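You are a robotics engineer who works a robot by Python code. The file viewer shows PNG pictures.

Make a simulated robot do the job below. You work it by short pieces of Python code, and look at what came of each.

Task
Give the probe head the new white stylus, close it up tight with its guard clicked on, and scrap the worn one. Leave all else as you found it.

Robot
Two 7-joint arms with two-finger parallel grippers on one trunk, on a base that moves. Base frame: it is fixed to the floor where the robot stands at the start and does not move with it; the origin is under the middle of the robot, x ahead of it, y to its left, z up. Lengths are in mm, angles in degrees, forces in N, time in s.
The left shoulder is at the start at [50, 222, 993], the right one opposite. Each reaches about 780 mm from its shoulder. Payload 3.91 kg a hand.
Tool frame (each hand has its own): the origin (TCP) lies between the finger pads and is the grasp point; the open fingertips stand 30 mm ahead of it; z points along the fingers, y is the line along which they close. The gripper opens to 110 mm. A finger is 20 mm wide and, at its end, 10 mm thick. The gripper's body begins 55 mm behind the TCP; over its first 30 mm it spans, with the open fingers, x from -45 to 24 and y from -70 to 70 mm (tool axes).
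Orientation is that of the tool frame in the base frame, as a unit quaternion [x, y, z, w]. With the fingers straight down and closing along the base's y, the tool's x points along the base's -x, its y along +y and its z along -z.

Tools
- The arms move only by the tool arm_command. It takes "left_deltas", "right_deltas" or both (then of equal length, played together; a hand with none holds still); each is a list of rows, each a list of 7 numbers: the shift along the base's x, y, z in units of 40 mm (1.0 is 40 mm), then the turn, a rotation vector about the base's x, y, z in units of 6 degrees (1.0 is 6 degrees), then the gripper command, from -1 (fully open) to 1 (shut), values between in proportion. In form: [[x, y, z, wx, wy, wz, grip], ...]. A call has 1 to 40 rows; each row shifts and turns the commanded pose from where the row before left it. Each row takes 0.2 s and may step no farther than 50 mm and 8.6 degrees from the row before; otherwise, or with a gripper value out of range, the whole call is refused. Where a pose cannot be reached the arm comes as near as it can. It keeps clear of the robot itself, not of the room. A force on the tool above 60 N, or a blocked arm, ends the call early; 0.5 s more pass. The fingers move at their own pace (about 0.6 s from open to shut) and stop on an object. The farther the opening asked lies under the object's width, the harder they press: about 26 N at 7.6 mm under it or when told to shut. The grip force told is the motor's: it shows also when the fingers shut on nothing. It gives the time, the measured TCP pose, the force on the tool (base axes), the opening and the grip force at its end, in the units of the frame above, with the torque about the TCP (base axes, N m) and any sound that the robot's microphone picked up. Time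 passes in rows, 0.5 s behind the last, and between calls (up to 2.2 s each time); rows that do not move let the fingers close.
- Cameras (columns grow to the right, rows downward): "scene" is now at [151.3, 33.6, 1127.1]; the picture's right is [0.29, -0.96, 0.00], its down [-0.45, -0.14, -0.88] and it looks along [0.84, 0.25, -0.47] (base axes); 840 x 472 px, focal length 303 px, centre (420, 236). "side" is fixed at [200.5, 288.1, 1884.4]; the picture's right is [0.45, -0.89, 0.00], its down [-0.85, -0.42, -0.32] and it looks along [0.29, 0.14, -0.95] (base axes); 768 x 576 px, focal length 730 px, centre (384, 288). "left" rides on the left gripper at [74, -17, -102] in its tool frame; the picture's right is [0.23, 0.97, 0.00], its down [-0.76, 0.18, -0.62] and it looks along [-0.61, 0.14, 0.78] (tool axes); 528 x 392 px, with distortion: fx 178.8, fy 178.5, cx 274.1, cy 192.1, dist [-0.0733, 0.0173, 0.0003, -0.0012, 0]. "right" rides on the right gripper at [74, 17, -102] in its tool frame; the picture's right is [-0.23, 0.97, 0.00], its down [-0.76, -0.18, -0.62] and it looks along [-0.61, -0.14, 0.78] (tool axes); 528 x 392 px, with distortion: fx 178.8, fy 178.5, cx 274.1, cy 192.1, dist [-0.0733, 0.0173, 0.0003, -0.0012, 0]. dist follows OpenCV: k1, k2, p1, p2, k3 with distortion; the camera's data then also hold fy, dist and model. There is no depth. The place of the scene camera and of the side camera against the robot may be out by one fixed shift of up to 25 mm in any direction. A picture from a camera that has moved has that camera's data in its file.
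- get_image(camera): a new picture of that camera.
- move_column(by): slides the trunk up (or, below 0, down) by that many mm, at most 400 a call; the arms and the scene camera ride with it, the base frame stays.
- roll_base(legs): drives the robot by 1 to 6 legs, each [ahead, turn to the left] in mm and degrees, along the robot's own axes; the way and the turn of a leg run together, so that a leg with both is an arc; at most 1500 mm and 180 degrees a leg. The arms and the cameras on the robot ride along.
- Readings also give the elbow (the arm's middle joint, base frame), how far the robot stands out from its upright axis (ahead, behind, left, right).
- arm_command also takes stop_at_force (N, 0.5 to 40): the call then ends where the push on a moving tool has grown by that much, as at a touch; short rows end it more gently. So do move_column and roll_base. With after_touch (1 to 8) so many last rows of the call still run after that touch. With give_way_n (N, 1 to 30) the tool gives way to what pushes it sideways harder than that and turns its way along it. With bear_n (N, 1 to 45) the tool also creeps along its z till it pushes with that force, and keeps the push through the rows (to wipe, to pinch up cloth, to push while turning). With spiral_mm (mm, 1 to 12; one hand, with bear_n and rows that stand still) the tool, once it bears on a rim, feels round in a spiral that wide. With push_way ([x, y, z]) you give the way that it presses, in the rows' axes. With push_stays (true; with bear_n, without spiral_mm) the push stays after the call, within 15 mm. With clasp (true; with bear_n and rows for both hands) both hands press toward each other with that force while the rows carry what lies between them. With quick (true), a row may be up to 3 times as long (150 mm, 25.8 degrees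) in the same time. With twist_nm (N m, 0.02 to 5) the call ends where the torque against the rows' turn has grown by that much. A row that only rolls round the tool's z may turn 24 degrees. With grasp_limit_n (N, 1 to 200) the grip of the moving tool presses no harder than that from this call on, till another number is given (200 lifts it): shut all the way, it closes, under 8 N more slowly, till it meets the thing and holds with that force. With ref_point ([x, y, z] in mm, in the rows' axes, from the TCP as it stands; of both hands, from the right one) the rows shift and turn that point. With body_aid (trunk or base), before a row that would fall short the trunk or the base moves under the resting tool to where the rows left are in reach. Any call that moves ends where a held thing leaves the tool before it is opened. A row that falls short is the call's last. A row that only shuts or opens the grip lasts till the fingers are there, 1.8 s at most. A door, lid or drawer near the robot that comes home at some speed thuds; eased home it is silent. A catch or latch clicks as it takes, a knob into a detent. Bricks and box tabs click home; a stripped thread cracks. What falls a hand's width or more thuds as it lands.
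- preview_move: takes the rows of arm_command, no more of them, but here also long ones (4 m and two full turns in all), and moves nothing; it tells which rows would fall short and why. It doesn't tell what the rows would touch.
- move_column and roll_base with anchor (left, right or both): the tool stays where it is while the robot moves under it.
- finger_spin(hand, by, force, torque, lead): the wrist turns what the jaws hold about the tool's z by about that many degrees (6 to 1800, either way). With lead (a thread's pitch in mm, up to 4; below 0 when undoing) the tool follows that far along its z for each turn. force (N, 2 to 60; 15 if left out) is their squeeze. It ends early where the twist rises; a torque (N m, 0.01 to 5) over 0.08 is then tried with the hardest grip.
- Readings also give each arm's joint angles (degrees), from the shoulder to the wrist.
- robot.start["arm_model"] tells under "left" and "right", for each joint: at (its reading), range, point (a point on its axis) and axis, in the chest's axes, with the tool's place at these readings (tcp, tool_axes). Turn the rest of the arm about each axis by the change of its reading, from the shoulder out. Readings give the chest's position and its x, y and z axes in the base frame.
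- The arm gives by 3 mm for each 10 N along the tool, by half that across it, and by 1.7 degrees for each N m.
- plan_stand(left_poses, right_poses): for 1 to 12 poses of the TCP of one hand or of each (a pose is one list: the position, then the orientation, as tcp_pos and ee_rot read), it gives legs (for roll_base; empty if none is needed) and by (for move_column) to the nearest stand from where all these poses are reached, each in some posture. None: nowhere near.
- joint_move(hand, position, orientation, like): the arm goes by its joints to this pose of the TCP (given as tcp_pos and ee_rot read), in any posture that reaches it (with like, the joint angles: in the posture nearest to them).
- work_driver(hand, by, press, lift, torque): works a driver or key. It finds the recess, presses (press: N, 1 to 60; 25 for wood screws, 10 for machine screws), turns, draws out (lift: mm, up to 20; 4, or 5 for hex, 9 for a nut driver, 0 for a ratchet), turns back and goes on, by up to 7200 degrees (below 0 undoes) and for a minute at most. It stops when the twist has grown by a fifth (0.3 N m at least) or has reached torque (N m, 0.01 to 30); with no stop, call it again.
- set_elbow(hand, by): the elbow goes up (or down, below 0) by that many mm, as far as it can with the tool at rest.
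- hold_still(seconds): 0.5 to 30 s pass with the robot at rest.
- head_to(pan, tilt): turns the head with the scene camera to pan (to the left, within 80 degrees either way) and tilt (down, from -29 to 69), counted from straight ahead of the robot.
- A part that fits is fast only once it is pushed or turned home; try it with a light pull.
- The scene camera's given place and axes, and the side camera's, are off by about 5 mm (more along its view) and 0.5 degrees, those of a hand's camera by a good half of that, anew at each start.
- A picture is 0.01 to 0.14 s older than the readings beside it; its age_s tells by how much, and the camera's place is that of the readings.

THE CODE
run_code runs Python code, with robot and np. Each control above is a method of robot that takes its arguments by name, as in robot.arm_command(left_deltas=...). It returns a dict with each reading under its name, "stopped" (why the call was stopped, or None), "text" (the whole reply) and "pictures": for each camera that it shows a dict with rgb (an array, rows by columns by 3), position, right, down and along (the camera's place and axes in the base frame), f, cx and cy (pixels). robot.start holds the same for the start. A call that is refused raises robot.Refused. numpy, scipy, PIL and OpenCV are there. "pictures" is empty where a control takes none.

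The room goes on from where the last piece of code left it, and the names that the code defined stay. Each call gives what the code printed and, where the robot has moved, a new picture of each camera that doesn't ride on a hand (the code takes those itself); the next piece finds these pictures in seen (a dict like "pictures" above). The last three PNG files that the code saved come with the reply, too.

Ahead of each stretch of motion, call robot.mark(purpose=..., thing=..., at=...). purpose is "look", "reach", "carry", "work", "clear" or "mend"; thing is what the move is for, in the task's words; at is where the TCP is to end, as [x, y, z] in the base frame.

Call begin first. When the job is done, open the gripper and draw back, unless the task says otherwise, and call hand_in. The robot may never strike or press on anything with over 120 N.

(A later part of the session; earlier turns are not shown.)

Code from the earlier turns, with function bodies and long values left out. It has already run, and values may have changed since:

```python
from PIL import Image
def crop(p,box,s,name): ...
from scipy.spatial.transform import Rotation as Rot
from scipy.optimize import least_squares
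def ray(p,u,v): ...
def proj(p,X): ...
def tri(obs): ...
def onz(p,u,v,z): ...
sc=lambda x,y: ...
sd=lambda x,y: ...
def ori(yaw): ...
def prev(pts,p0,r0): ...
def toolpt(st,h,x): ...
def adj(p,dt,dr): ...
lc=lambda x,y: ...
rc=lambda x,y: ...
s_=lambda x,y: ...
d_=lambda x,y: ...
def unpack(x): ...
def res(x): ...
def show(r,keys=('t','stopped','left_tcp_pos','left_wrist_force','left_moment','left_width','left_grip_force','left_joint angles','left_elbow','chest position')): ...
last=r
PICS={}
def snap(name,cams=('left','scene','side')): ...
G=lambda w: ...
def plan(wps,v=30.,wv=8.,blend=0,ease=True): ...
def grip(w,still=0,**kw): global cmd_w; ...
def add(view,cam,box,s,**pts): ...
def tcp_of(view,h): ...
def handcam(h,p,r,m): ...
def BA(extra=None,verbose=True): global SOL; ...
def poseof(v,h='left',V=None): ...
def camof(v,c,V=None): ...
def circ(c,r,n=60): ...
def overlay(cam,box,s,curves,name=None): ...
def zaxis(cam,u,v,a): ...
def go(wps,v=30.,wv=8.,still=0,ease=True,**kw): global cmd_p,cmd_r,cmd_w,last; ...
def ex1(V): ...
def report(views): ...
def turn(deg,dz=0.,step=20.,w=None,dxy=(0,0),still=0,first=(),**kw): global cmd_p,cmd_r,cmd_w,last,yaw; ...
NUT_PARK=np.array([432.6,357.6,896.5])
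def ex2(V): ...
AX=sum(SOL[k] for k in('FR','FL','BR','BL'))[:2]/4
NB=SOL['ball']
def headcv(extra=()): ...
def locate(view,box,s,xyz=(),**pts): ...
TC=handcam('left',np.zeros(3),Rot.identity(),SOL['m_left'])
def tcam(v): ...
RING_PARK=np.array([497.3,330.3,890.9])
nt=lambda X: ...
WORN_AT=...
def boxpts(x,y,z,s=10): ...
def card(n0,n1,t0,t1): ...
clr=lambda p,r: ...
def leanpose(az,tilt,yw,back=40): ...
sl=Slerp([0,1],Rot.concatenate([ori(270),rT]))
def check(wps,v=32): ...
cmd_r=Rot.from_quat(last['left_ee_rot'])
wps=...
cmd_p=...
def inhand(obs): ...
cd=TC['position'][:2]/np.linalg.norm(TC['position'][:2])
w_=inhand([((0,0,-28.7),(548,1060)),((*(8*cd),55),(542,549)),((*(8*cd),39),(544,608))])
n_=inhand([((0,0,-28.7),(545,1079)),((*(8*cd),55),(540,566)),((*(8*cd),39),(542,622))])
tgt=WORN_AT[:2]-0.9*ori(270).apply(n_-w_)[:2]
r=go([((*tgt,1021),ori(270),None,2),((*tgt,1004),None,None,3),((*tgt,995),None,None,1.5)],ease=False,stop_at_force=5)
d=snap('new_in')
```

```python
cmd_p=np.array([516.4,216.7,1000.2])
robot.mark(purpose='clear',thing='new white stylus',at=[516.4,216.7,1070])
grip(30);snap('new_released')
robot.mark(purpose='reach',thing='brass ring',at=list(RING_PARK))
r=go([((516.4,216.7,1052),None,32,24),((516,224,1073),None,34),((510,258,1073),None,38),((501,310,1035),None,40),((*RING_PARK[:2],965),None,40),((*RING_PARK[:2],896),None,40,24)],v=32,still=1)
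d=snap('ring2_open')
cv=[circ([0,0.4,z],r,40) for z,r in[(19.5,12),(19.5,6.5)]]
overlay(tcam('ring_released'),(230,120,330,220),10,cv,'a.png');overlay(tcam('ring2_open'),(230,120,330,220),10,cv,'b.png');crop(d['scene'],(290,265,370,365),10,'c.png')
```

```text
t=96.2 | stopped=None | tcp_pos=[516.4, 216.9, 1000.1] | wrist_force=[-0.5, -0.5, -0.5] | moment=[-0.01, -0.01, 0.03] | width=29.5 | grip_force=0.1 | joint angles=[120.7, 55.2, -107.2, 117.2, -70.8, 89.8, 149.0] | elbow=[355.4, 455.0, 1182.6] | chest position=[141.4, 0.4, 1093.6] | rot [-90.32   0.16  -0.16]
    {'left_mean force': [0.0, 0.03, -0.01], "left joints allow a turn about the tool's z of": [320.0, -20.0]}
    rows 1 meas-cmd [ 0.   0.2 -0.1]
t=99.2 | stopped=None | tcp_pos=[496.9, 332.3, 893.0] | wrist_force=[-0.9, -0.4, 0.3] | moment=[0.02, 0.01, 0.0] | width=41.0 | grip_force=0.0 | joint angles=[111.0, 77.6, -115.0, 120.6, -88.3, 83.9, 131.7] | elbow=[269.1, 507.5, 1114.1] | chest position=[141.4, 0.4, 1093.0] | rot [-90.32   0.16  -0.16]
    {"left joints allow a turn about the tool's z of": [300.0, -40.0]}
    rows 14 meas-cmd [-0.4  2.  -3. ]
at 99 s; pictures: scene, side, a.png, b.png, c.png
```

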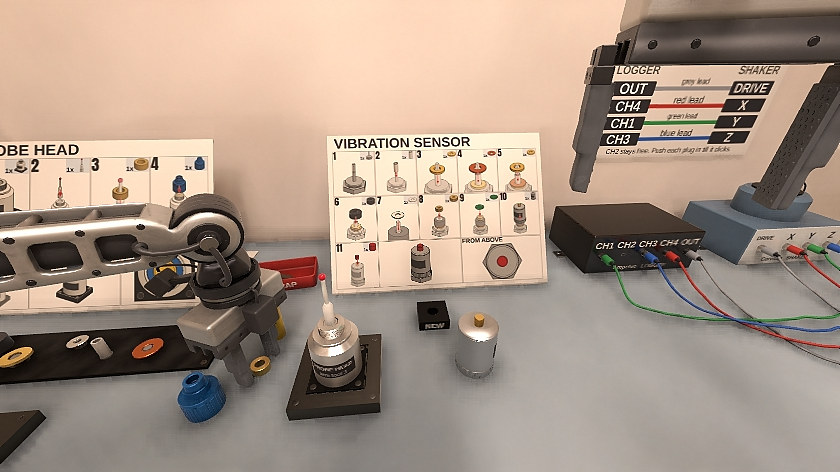

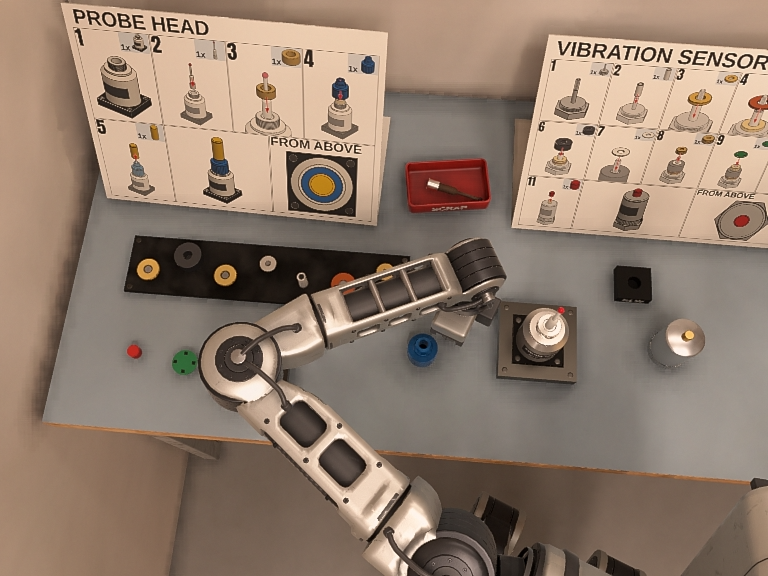

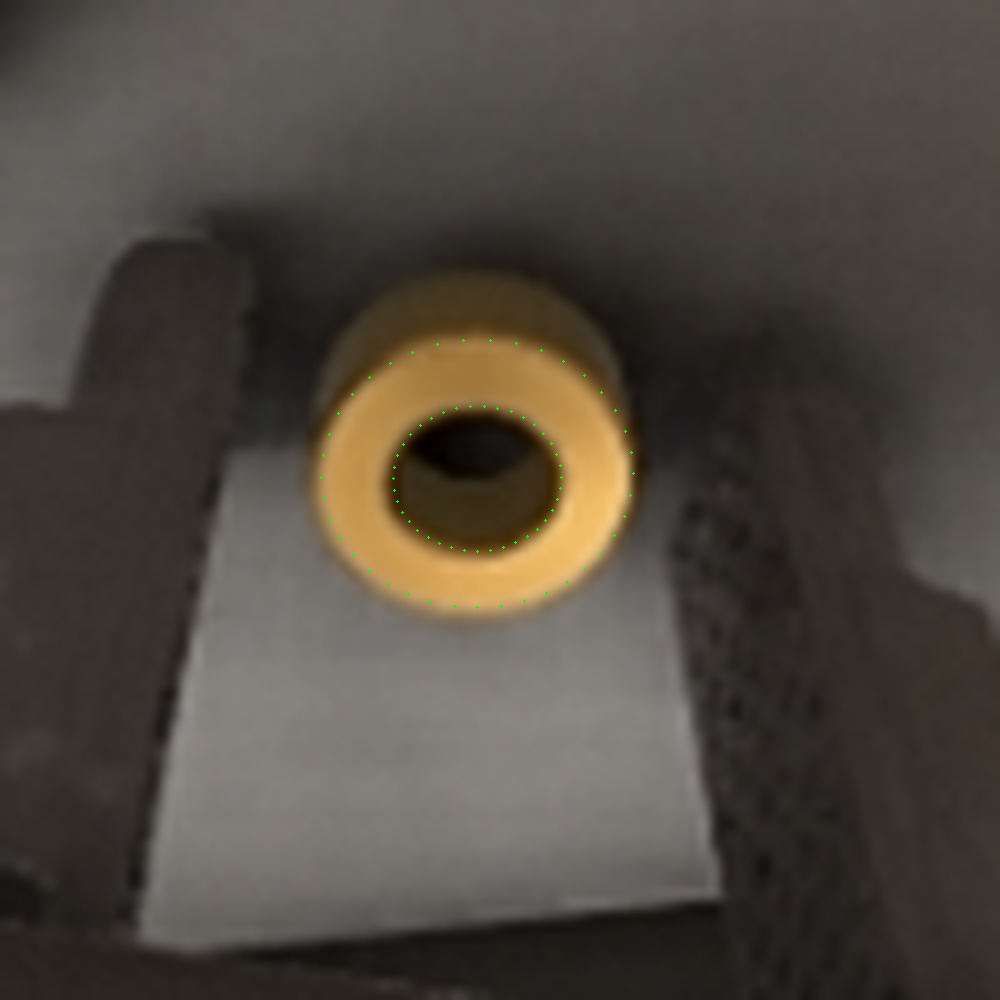

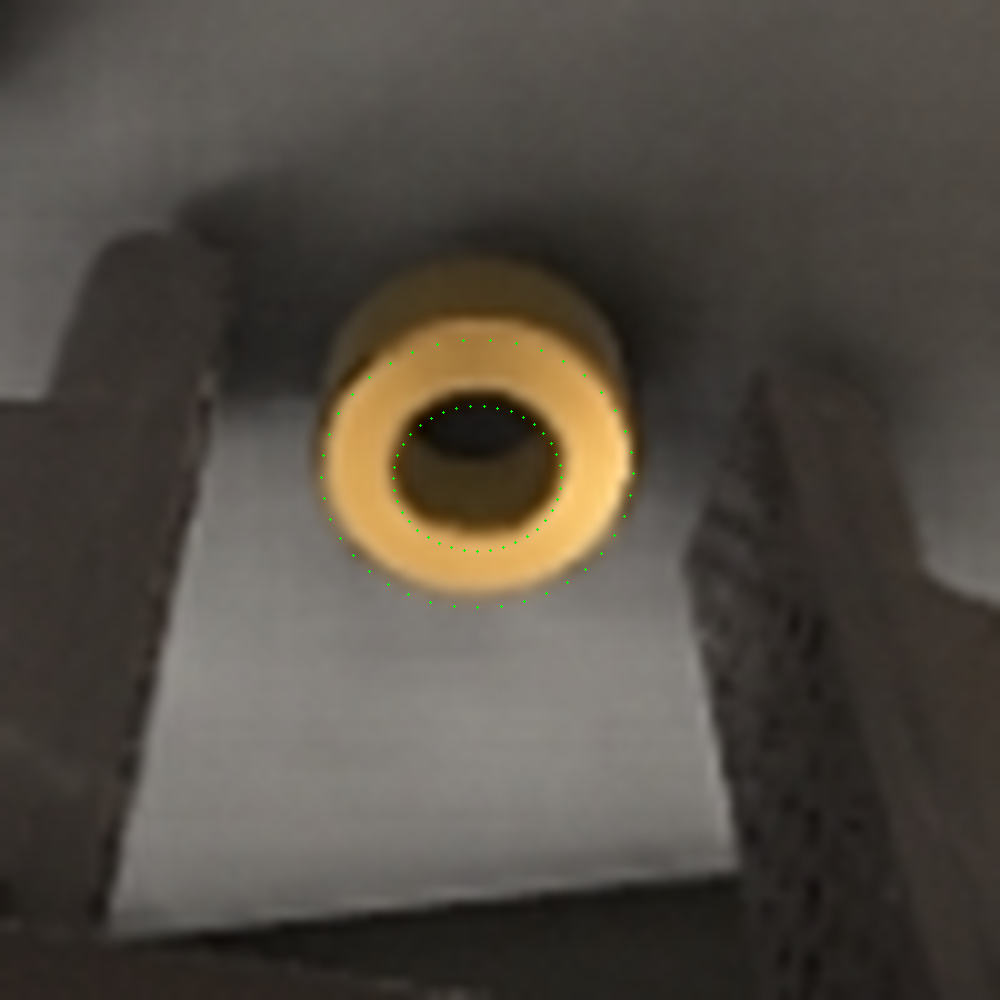

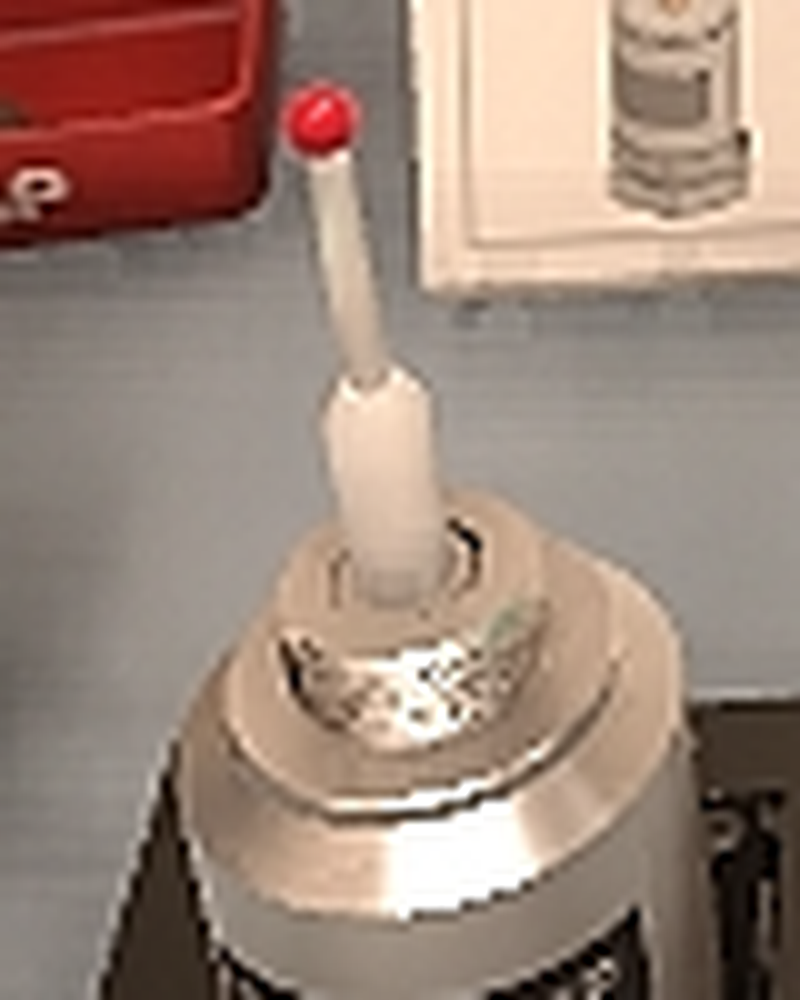

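```python
cmd_p=np.array([497.0,330.8,893.5])
r=go([((497.3,330.6,891.8),None,0)],still=3)
snap('ring2_held')
robot.mark(purpose='carry',thing='brass ring',at=[*AX,994])
if 22<r['left_width']<25:
    r=go([((497.3,330.6,960),None,None),((502,305,1042),None,None),((510,258,1082),None,None),((516,222,1081),None,None,24),((*AX,1071),None,None,10)],v=32,still=1)
d=snap('ring2_over')
overlay(tcam('ring2_over'),(230,120,330,220),10,[circ([0,0.4,z],r,40) for z,r in[(20.5,12),(20.5,6.5)]],'a.png')
overlay(camof('ring2_over','left'),(200,60,350,220),7,headcv([(987,6),(1029,4)]),'b.png');crop(d['scene'],(280,235,370,345),10,'c.png')
```

```text
t=100.1 | stopped=None | tcp_pos=[498.2, 330.9, 893.1] | wrist_force=[-0.4, 0.7, 2.3] | moment=[0.02, 0.02, 0.04] | width=23.9 | grip_force=25.7 | joint angles=[110.9, 77.3, -115.0, 120.6, -88.4, 83.7, 131.9] | elbow=[273.4, 509.7, 1113.7] | chest position=[141.2, 0.3, 1093.0] | rot [-90.32   0.    -0.16]
    {'left_mean force': [0.21, 1.0, 2.12], "left joints allow a turn about the tool's z of": [300.0, -40.0]}
    rows 4 meas-cmd [0.9 0.3 1.3]
t=102.8 | stopped=None | tcp_pos=[516.0, 215.7, 1071.9] | wrist_force=[0.2, -0.1, 0.3] | moment=[0.04, 0.0, -0.01] | width=23.9 | grip_force=25.9 | joint angles=[126.7, 52.7, -101.6, 110.6, -63.0, 99.0, 147.6] | elbow=[351.2, 447.2, 1209.3] | chest position=[140.8, 0.8, 1094.7] | rot [-90.32   0.16  -0.16]
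    {"left joints allow a turn about the tool's z of": [320.0, -30.0]}
    rows 12 meas-cmd [-0.82  0.37  0.9 ]
at 103 s; pictures: scene, side, a.png, b.png, c.png
```

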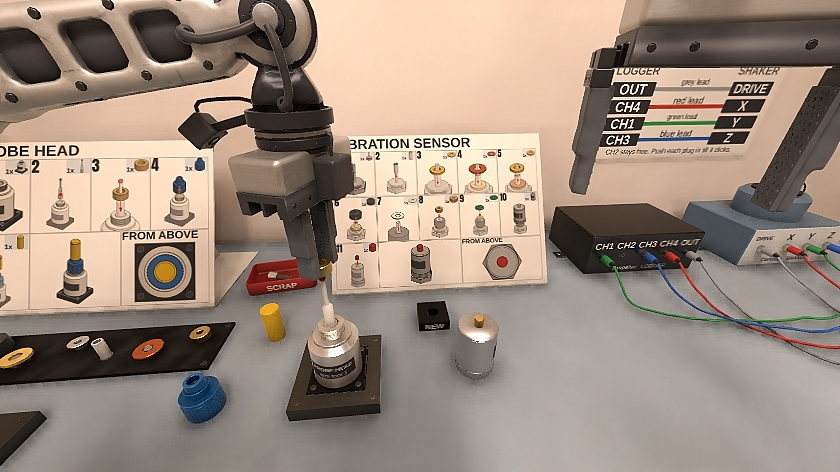

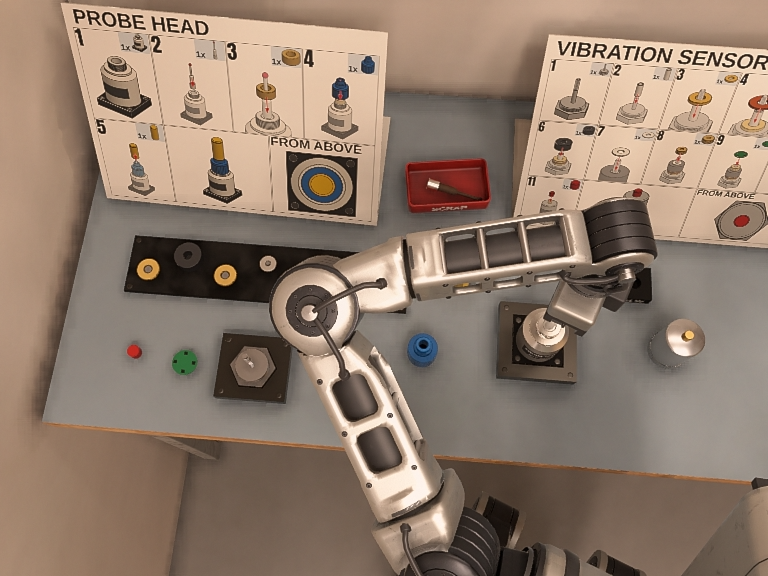

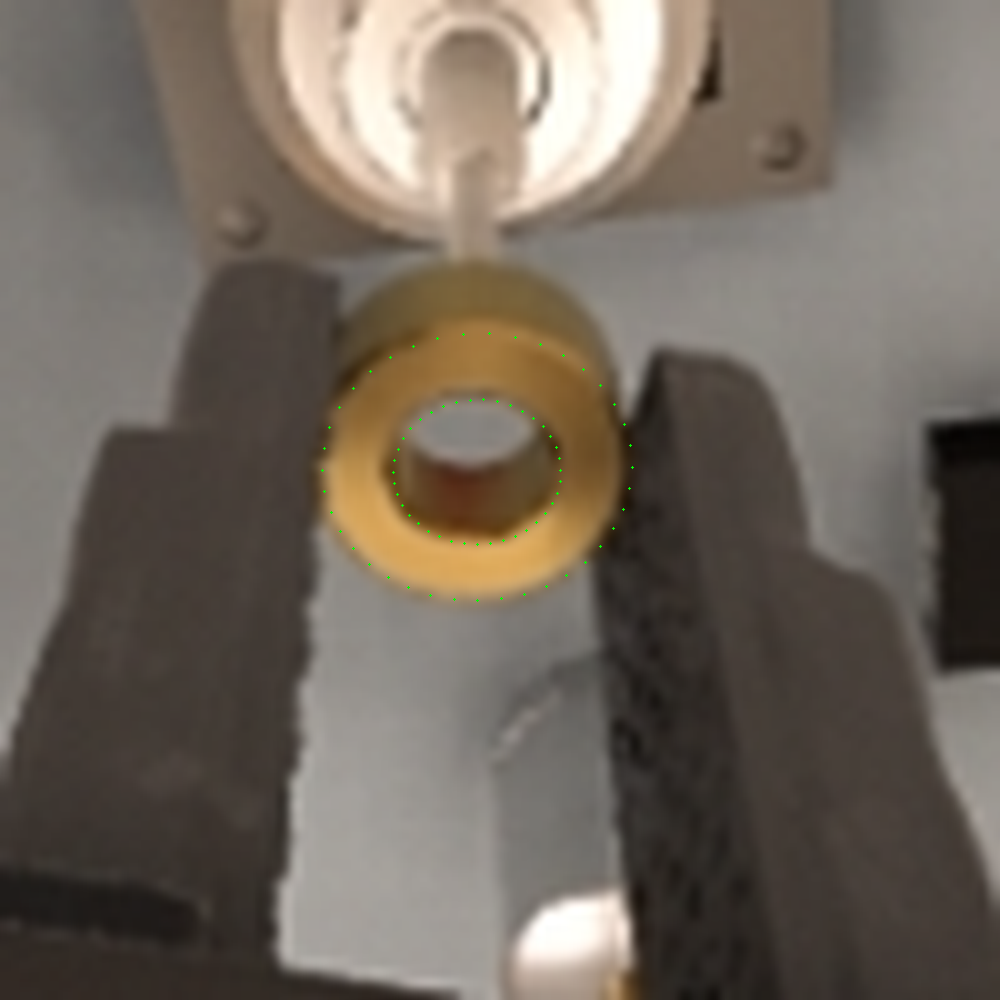

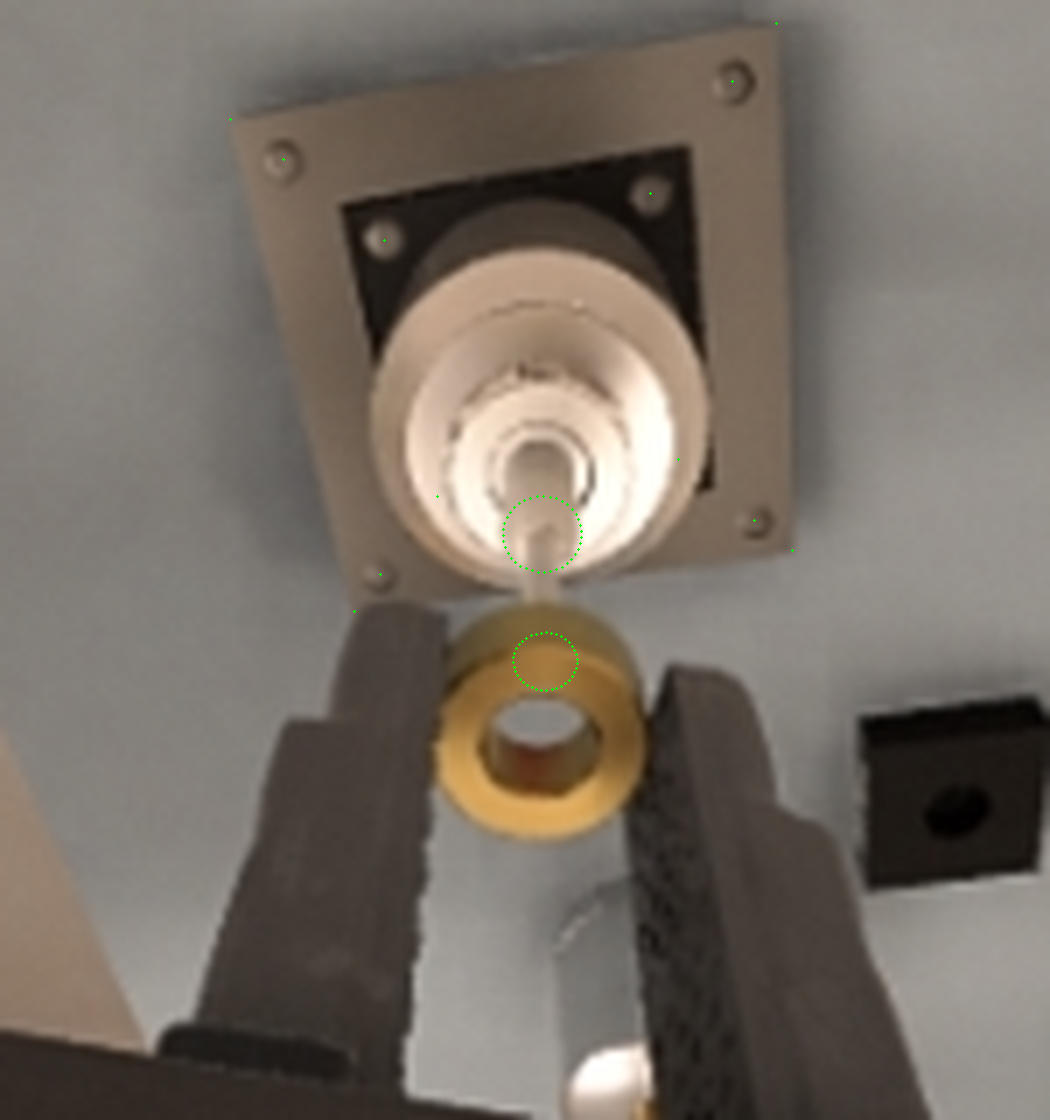

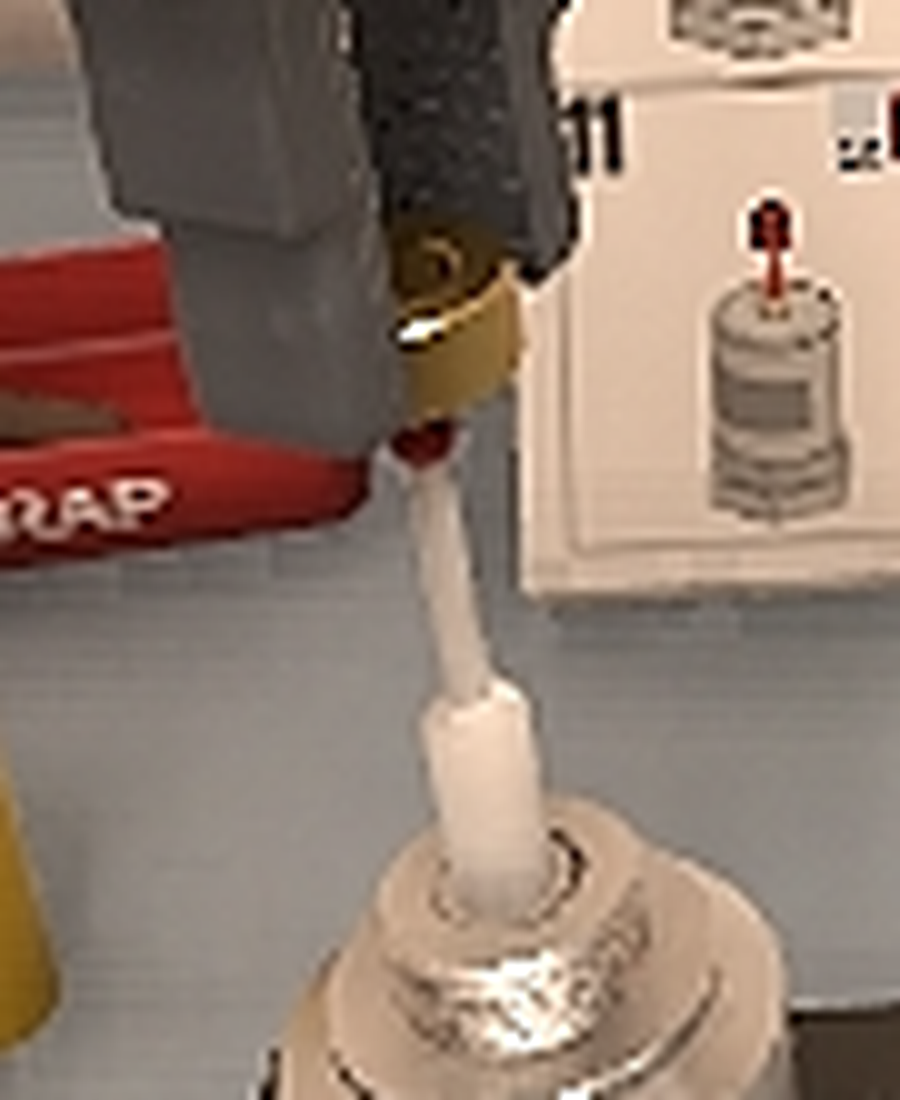

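```python
cmd_p=locate('ring2_over',(200,60),7,FL=(229,123),BL=(778,25),BR=(795,550),sFL=(281,162),sBL=(732,82),sBR=(755,521),bFL=(382,240),bBL=(651,195),sFR=(378,575))
r=go([((516.6,215.3,1064),None,None,6),((516.6,215.3,1025),None,None,10)],still=1)
d=snap('ring2_stem')
overlay(camof('ring2_stem','left'),(200,60,350,220),7,headcv([(1029,4)]),'b.png');crop(d['scene'],(280,255,370,365),10,'c.png')
```

```text
ring2_over located [ 516.06  215.82 1071.46] cost 4.9 off axis [-0.76  0.5 ]
t=104.6 | stopped=None | tcp_pos=[518.0, 214.2, 1026.2] | wrist_force=[-0.8, 0.0, -0.4] | moment=[-0.04, 0.04, 0.01] | width=23.9 | grip_force=26.1 | joint angles=[121.8, 54.1, -103.8, 114.9, -68.1, 93.5, 148.9] | elbow=[357.5, 453.0, 1190.6] | chest position=[140.8, 0.8, 1094.7] | rot [-90.32   0.16  -0.16]
    {"left joints allow a turn about the tool's z of": [320.0, -20.0]}
    rows 8 meas-cmd [ 1.4 -1.1  1.2]
at 105 s; pictures: scene, side, b.png, c.png
```

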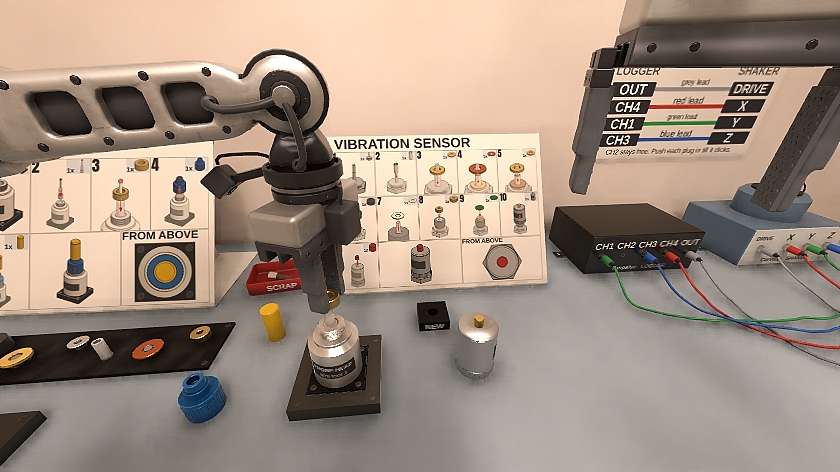

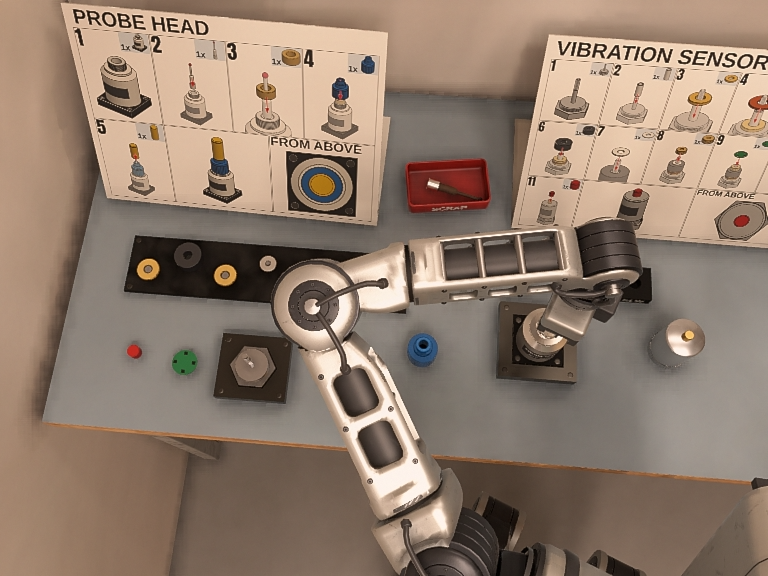

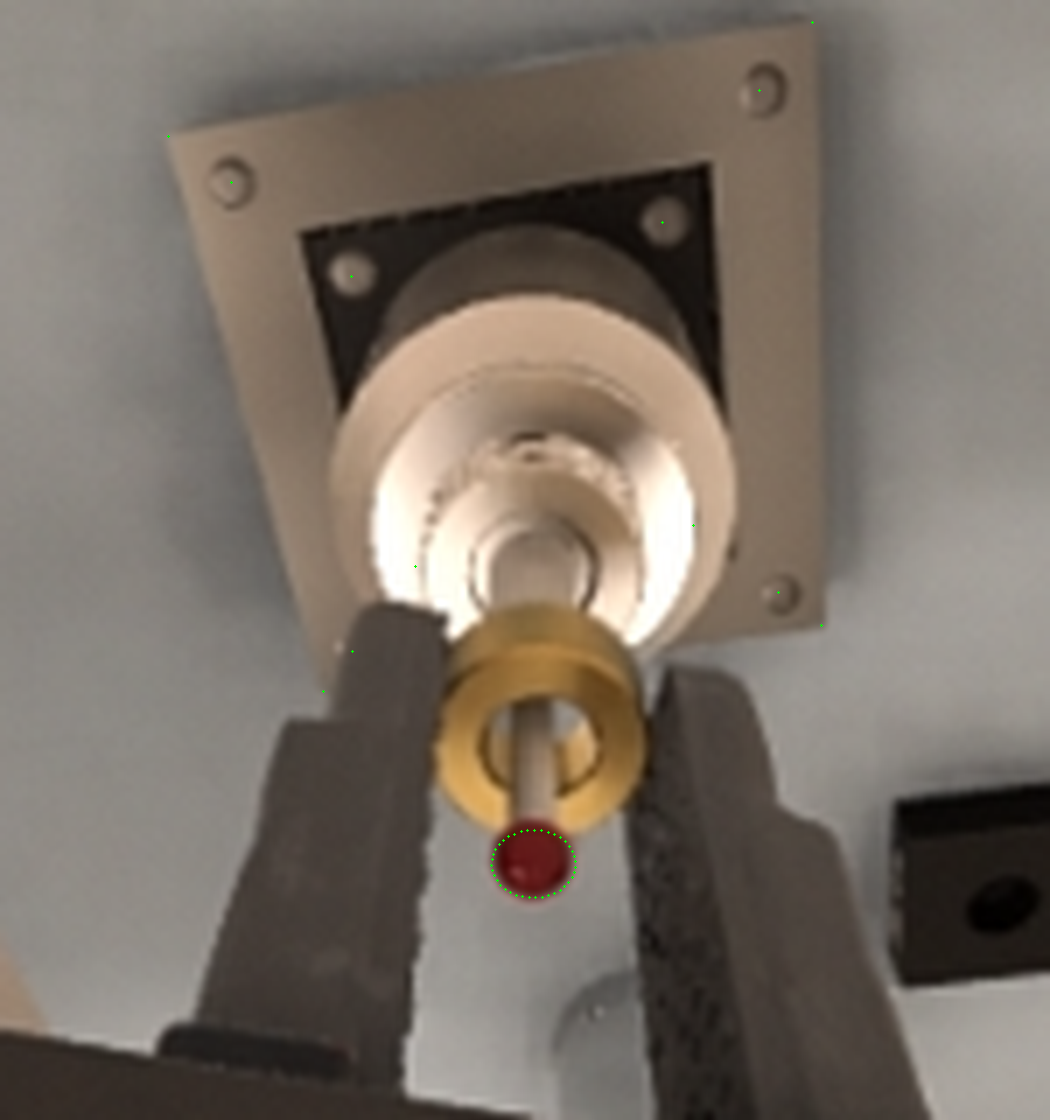

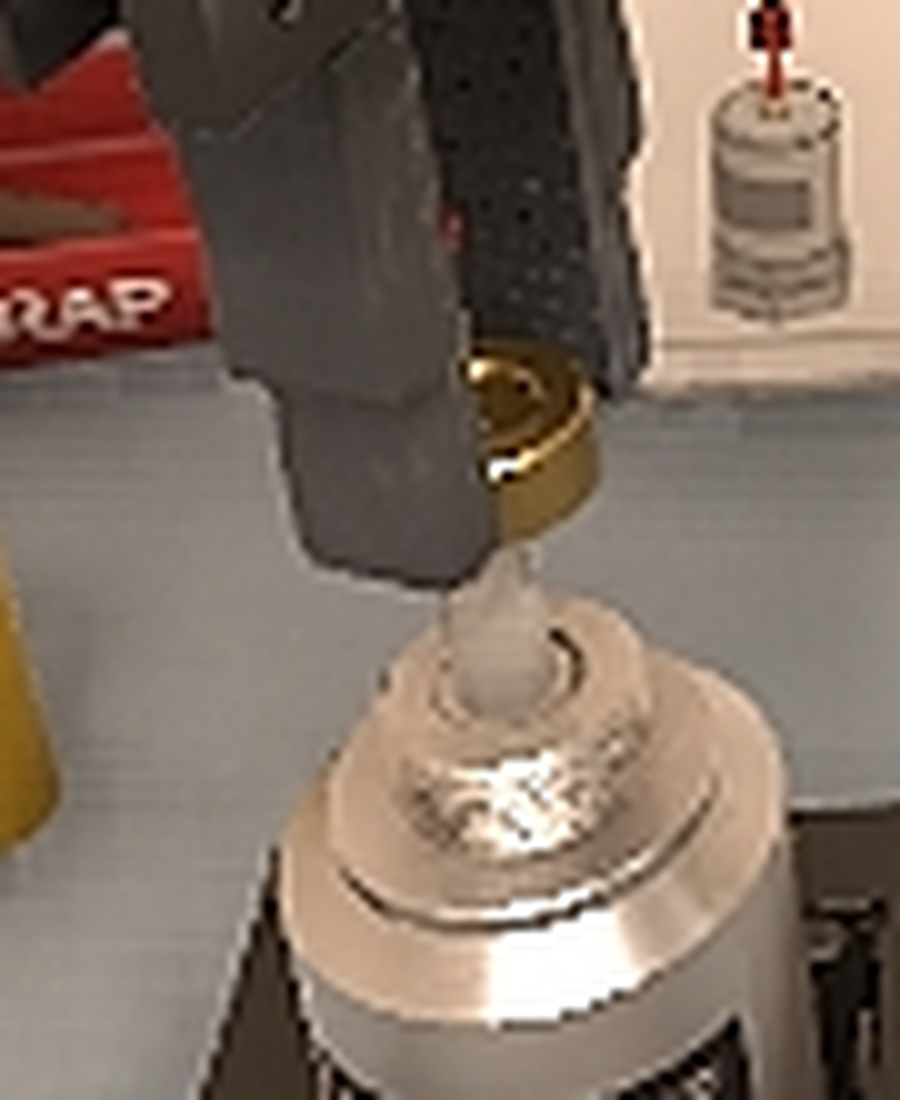

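```python
cmd_p=locate('ring2_stem',(200,60),7,FL=(167,137),BL=(816,21),BR=(825,625),sFL=(231,182),sBL=(763,89),sBR=(780,594),bFL=(351,274),bBL=(664,220),wball=(533,860))
tgt=(516.6,215.3)
r=go([((*tgt,1023.5),None,None,2),((*tgt,1016),None,None,2.5),((*tgt,999),None,None,4),((*tgt,990),None,None,1.5)],ease=False,stop_at_force=4)
d=snap('ring2_in')
overlay(camof('ring2_in','left'),(200,60,350,220),7,headcv([(1029,4)]),'b.png');crop(d['scene'],(280,255,370,365),10,'c.png')
```

```text
ring2_stem located [ 517.99  213.86 1026.04] cost 4.7 off axis [ 1.17 -1.47]
t=107.9 | stopped=stopped in row 14 (left hand): the force on the tool changed by as much as was asked; the commanded pose now lies on the row's line, as far along as the tool got | tcp_pos=[515.2, 215.6, 995.4] | wrist_force=[-0.7, -0.6, 0.2] | moment=[0.03, -0.02, 0.01] | width=23.9 | grip_force=25.8 | joint angles=[120.1, 55.2, -107.1, 117.5, -71.4, 89.4, 149.4] | elbow=[353.5, 453.2, 1182.1] | chest position=[140.8, 0.8, 1094.5] | rot [-90.32   0.    -0.16]
    {"left joints allow a turn about the tool's z of": [320.0, -20.0], 'stopped in row 14 (left hand)': "the force on the tool changed by as much as was asked; the commanded pose now lies on the row's line, as far along as the tool got"}
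    rows 15 meas-cmd [-1.4  0.3  5.4]
    (cmd z reset to measured)
at 108 s; pictures: scene, side, b.png, c.png
```

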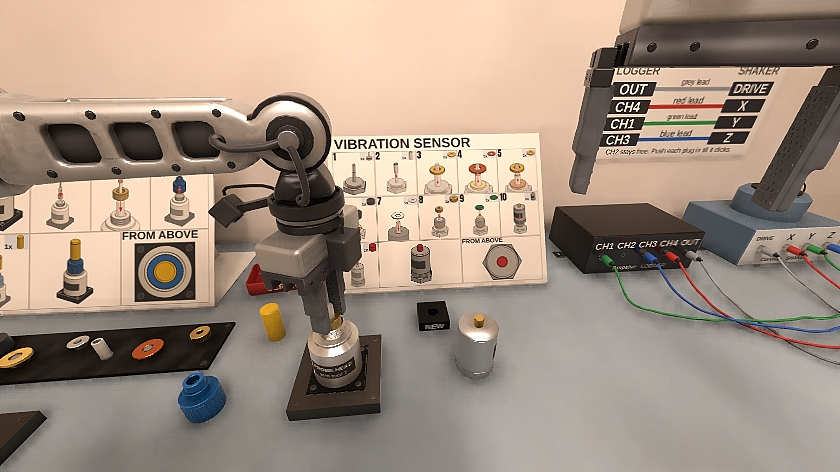

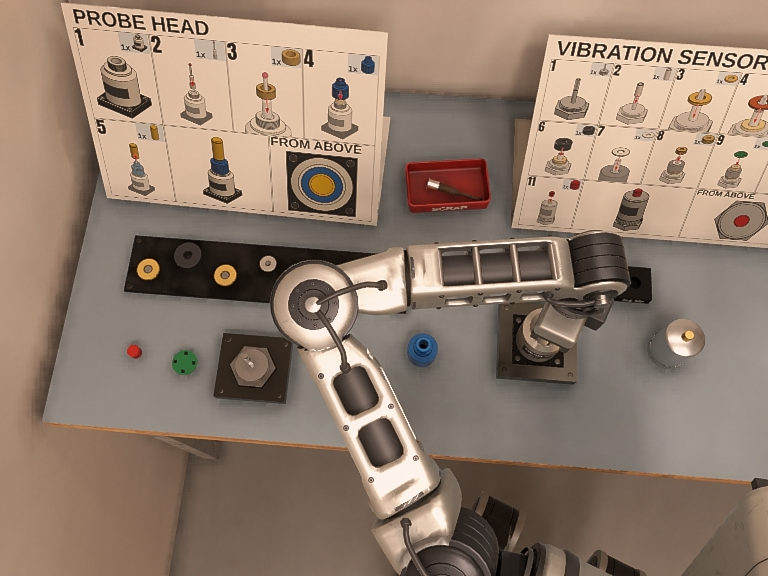

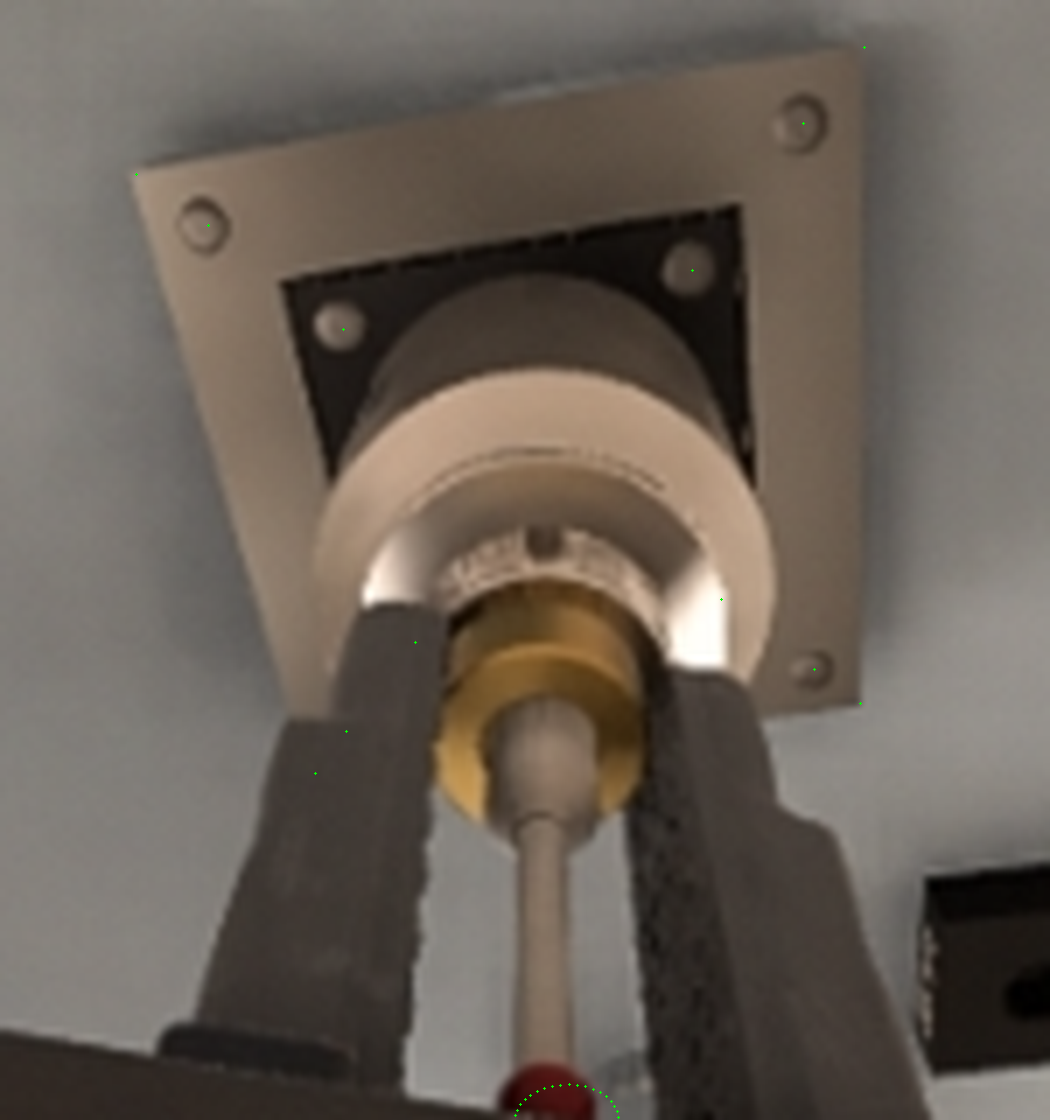

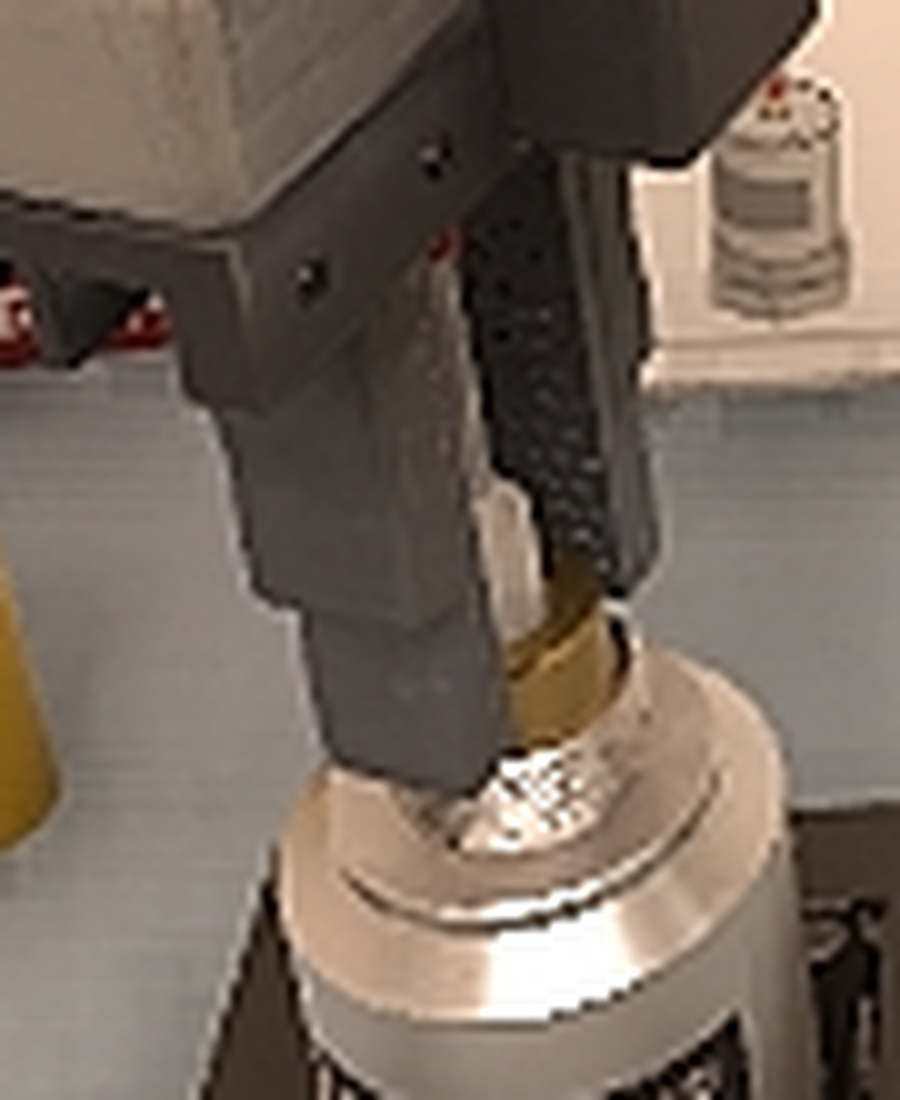

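```python
cmd_p=np.array([516.0,215.5,995.2])
robot.mark(purpose='clear',thing='brass ring',at=[516,215.5,1070])
grip(40);snap('ring2_released')
robot.mark(purpose='reach',thing='blue nut',at=list(NUT_PARK))
r=go([((516.3,215.5,1052),None,42,24),((514,224,1073),None,46),((492,260,1073),None,52),((452,325,1035),None,58),((*NUT_PARK[:2],970),None,58),((*NUT_PARK[:2],900),None,58,24)],v=32,still=1)
d=snap('nut2_open')
NUTCV=[circ([0,0,z],r,40) for z,r in[(-15.5,10),(-15.5,6.5),(36,20.5)]]
overlay(tcam('nut_released'),(220,110,340,230),8,NUTCV,'a.png');overlay(tcam('nut2_open'),(220,110,340,230),8,NUTCV,'b.png')
im=Image.new('RGB',(1280,800));im.paste(crop(PICS['nut_down']['scene'],(290,265,370,365),8,'tmp.bmp'),(0,0));im.paste(crop(d['scene'],(290,265,370,365),8,'tmp.bmp'),(640,0));im.save('c.png')
```

```text
t=108.4 | stopped=None | tcp_pos=[515.1, 215.6, 995.3] | wrist_force=[-0.6, -0.6, 0.1] | moment=[0.0, -0.02, 0.02] | width=39.7 | grip_force=0.1 | joint angles=[120.1, 55.2, -107.1, 117.5, -71.4, 89.4, 149.4] | elbow=[353.5, 453.2, 1182.1] | chest position=[140.8, 0.8, 1094.5] | rot [-90.32   0.    -0.16]
    {'left_mean force': [0.09, 0.06, 0.31], "left joints allow a turn about the tool's z of": [320.0, -20.0]}
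    rows 1 meas-cmd [-0.9  0.1  0.1]
t=111.6 | stopped=None | tcp_pos=[432.1, 357.3, 898.8] | wrist_force=[0.0, 1.8, 0.2] | moment=[0.03, -0.02, 0.03] | width=58.5 | grip_force=0.1 | joint angles=[110.8, 93.6, -111.1, 131.4, -91.1, 90.6, 127.9] | elbow=[192.9, 523.1, 1085.5] | chest position=[140.8, 0.8, 1094.5] | rot [-90.32   0.08  -0.08]
    {"left joints allow a turn about the tool's z of": [300.0, -40.0]}
    rows 15 meas-cmd [-0.5 -0.3 -1.2]
at 112 s; pictures: scene, side, a.png, b.png, c.png
```

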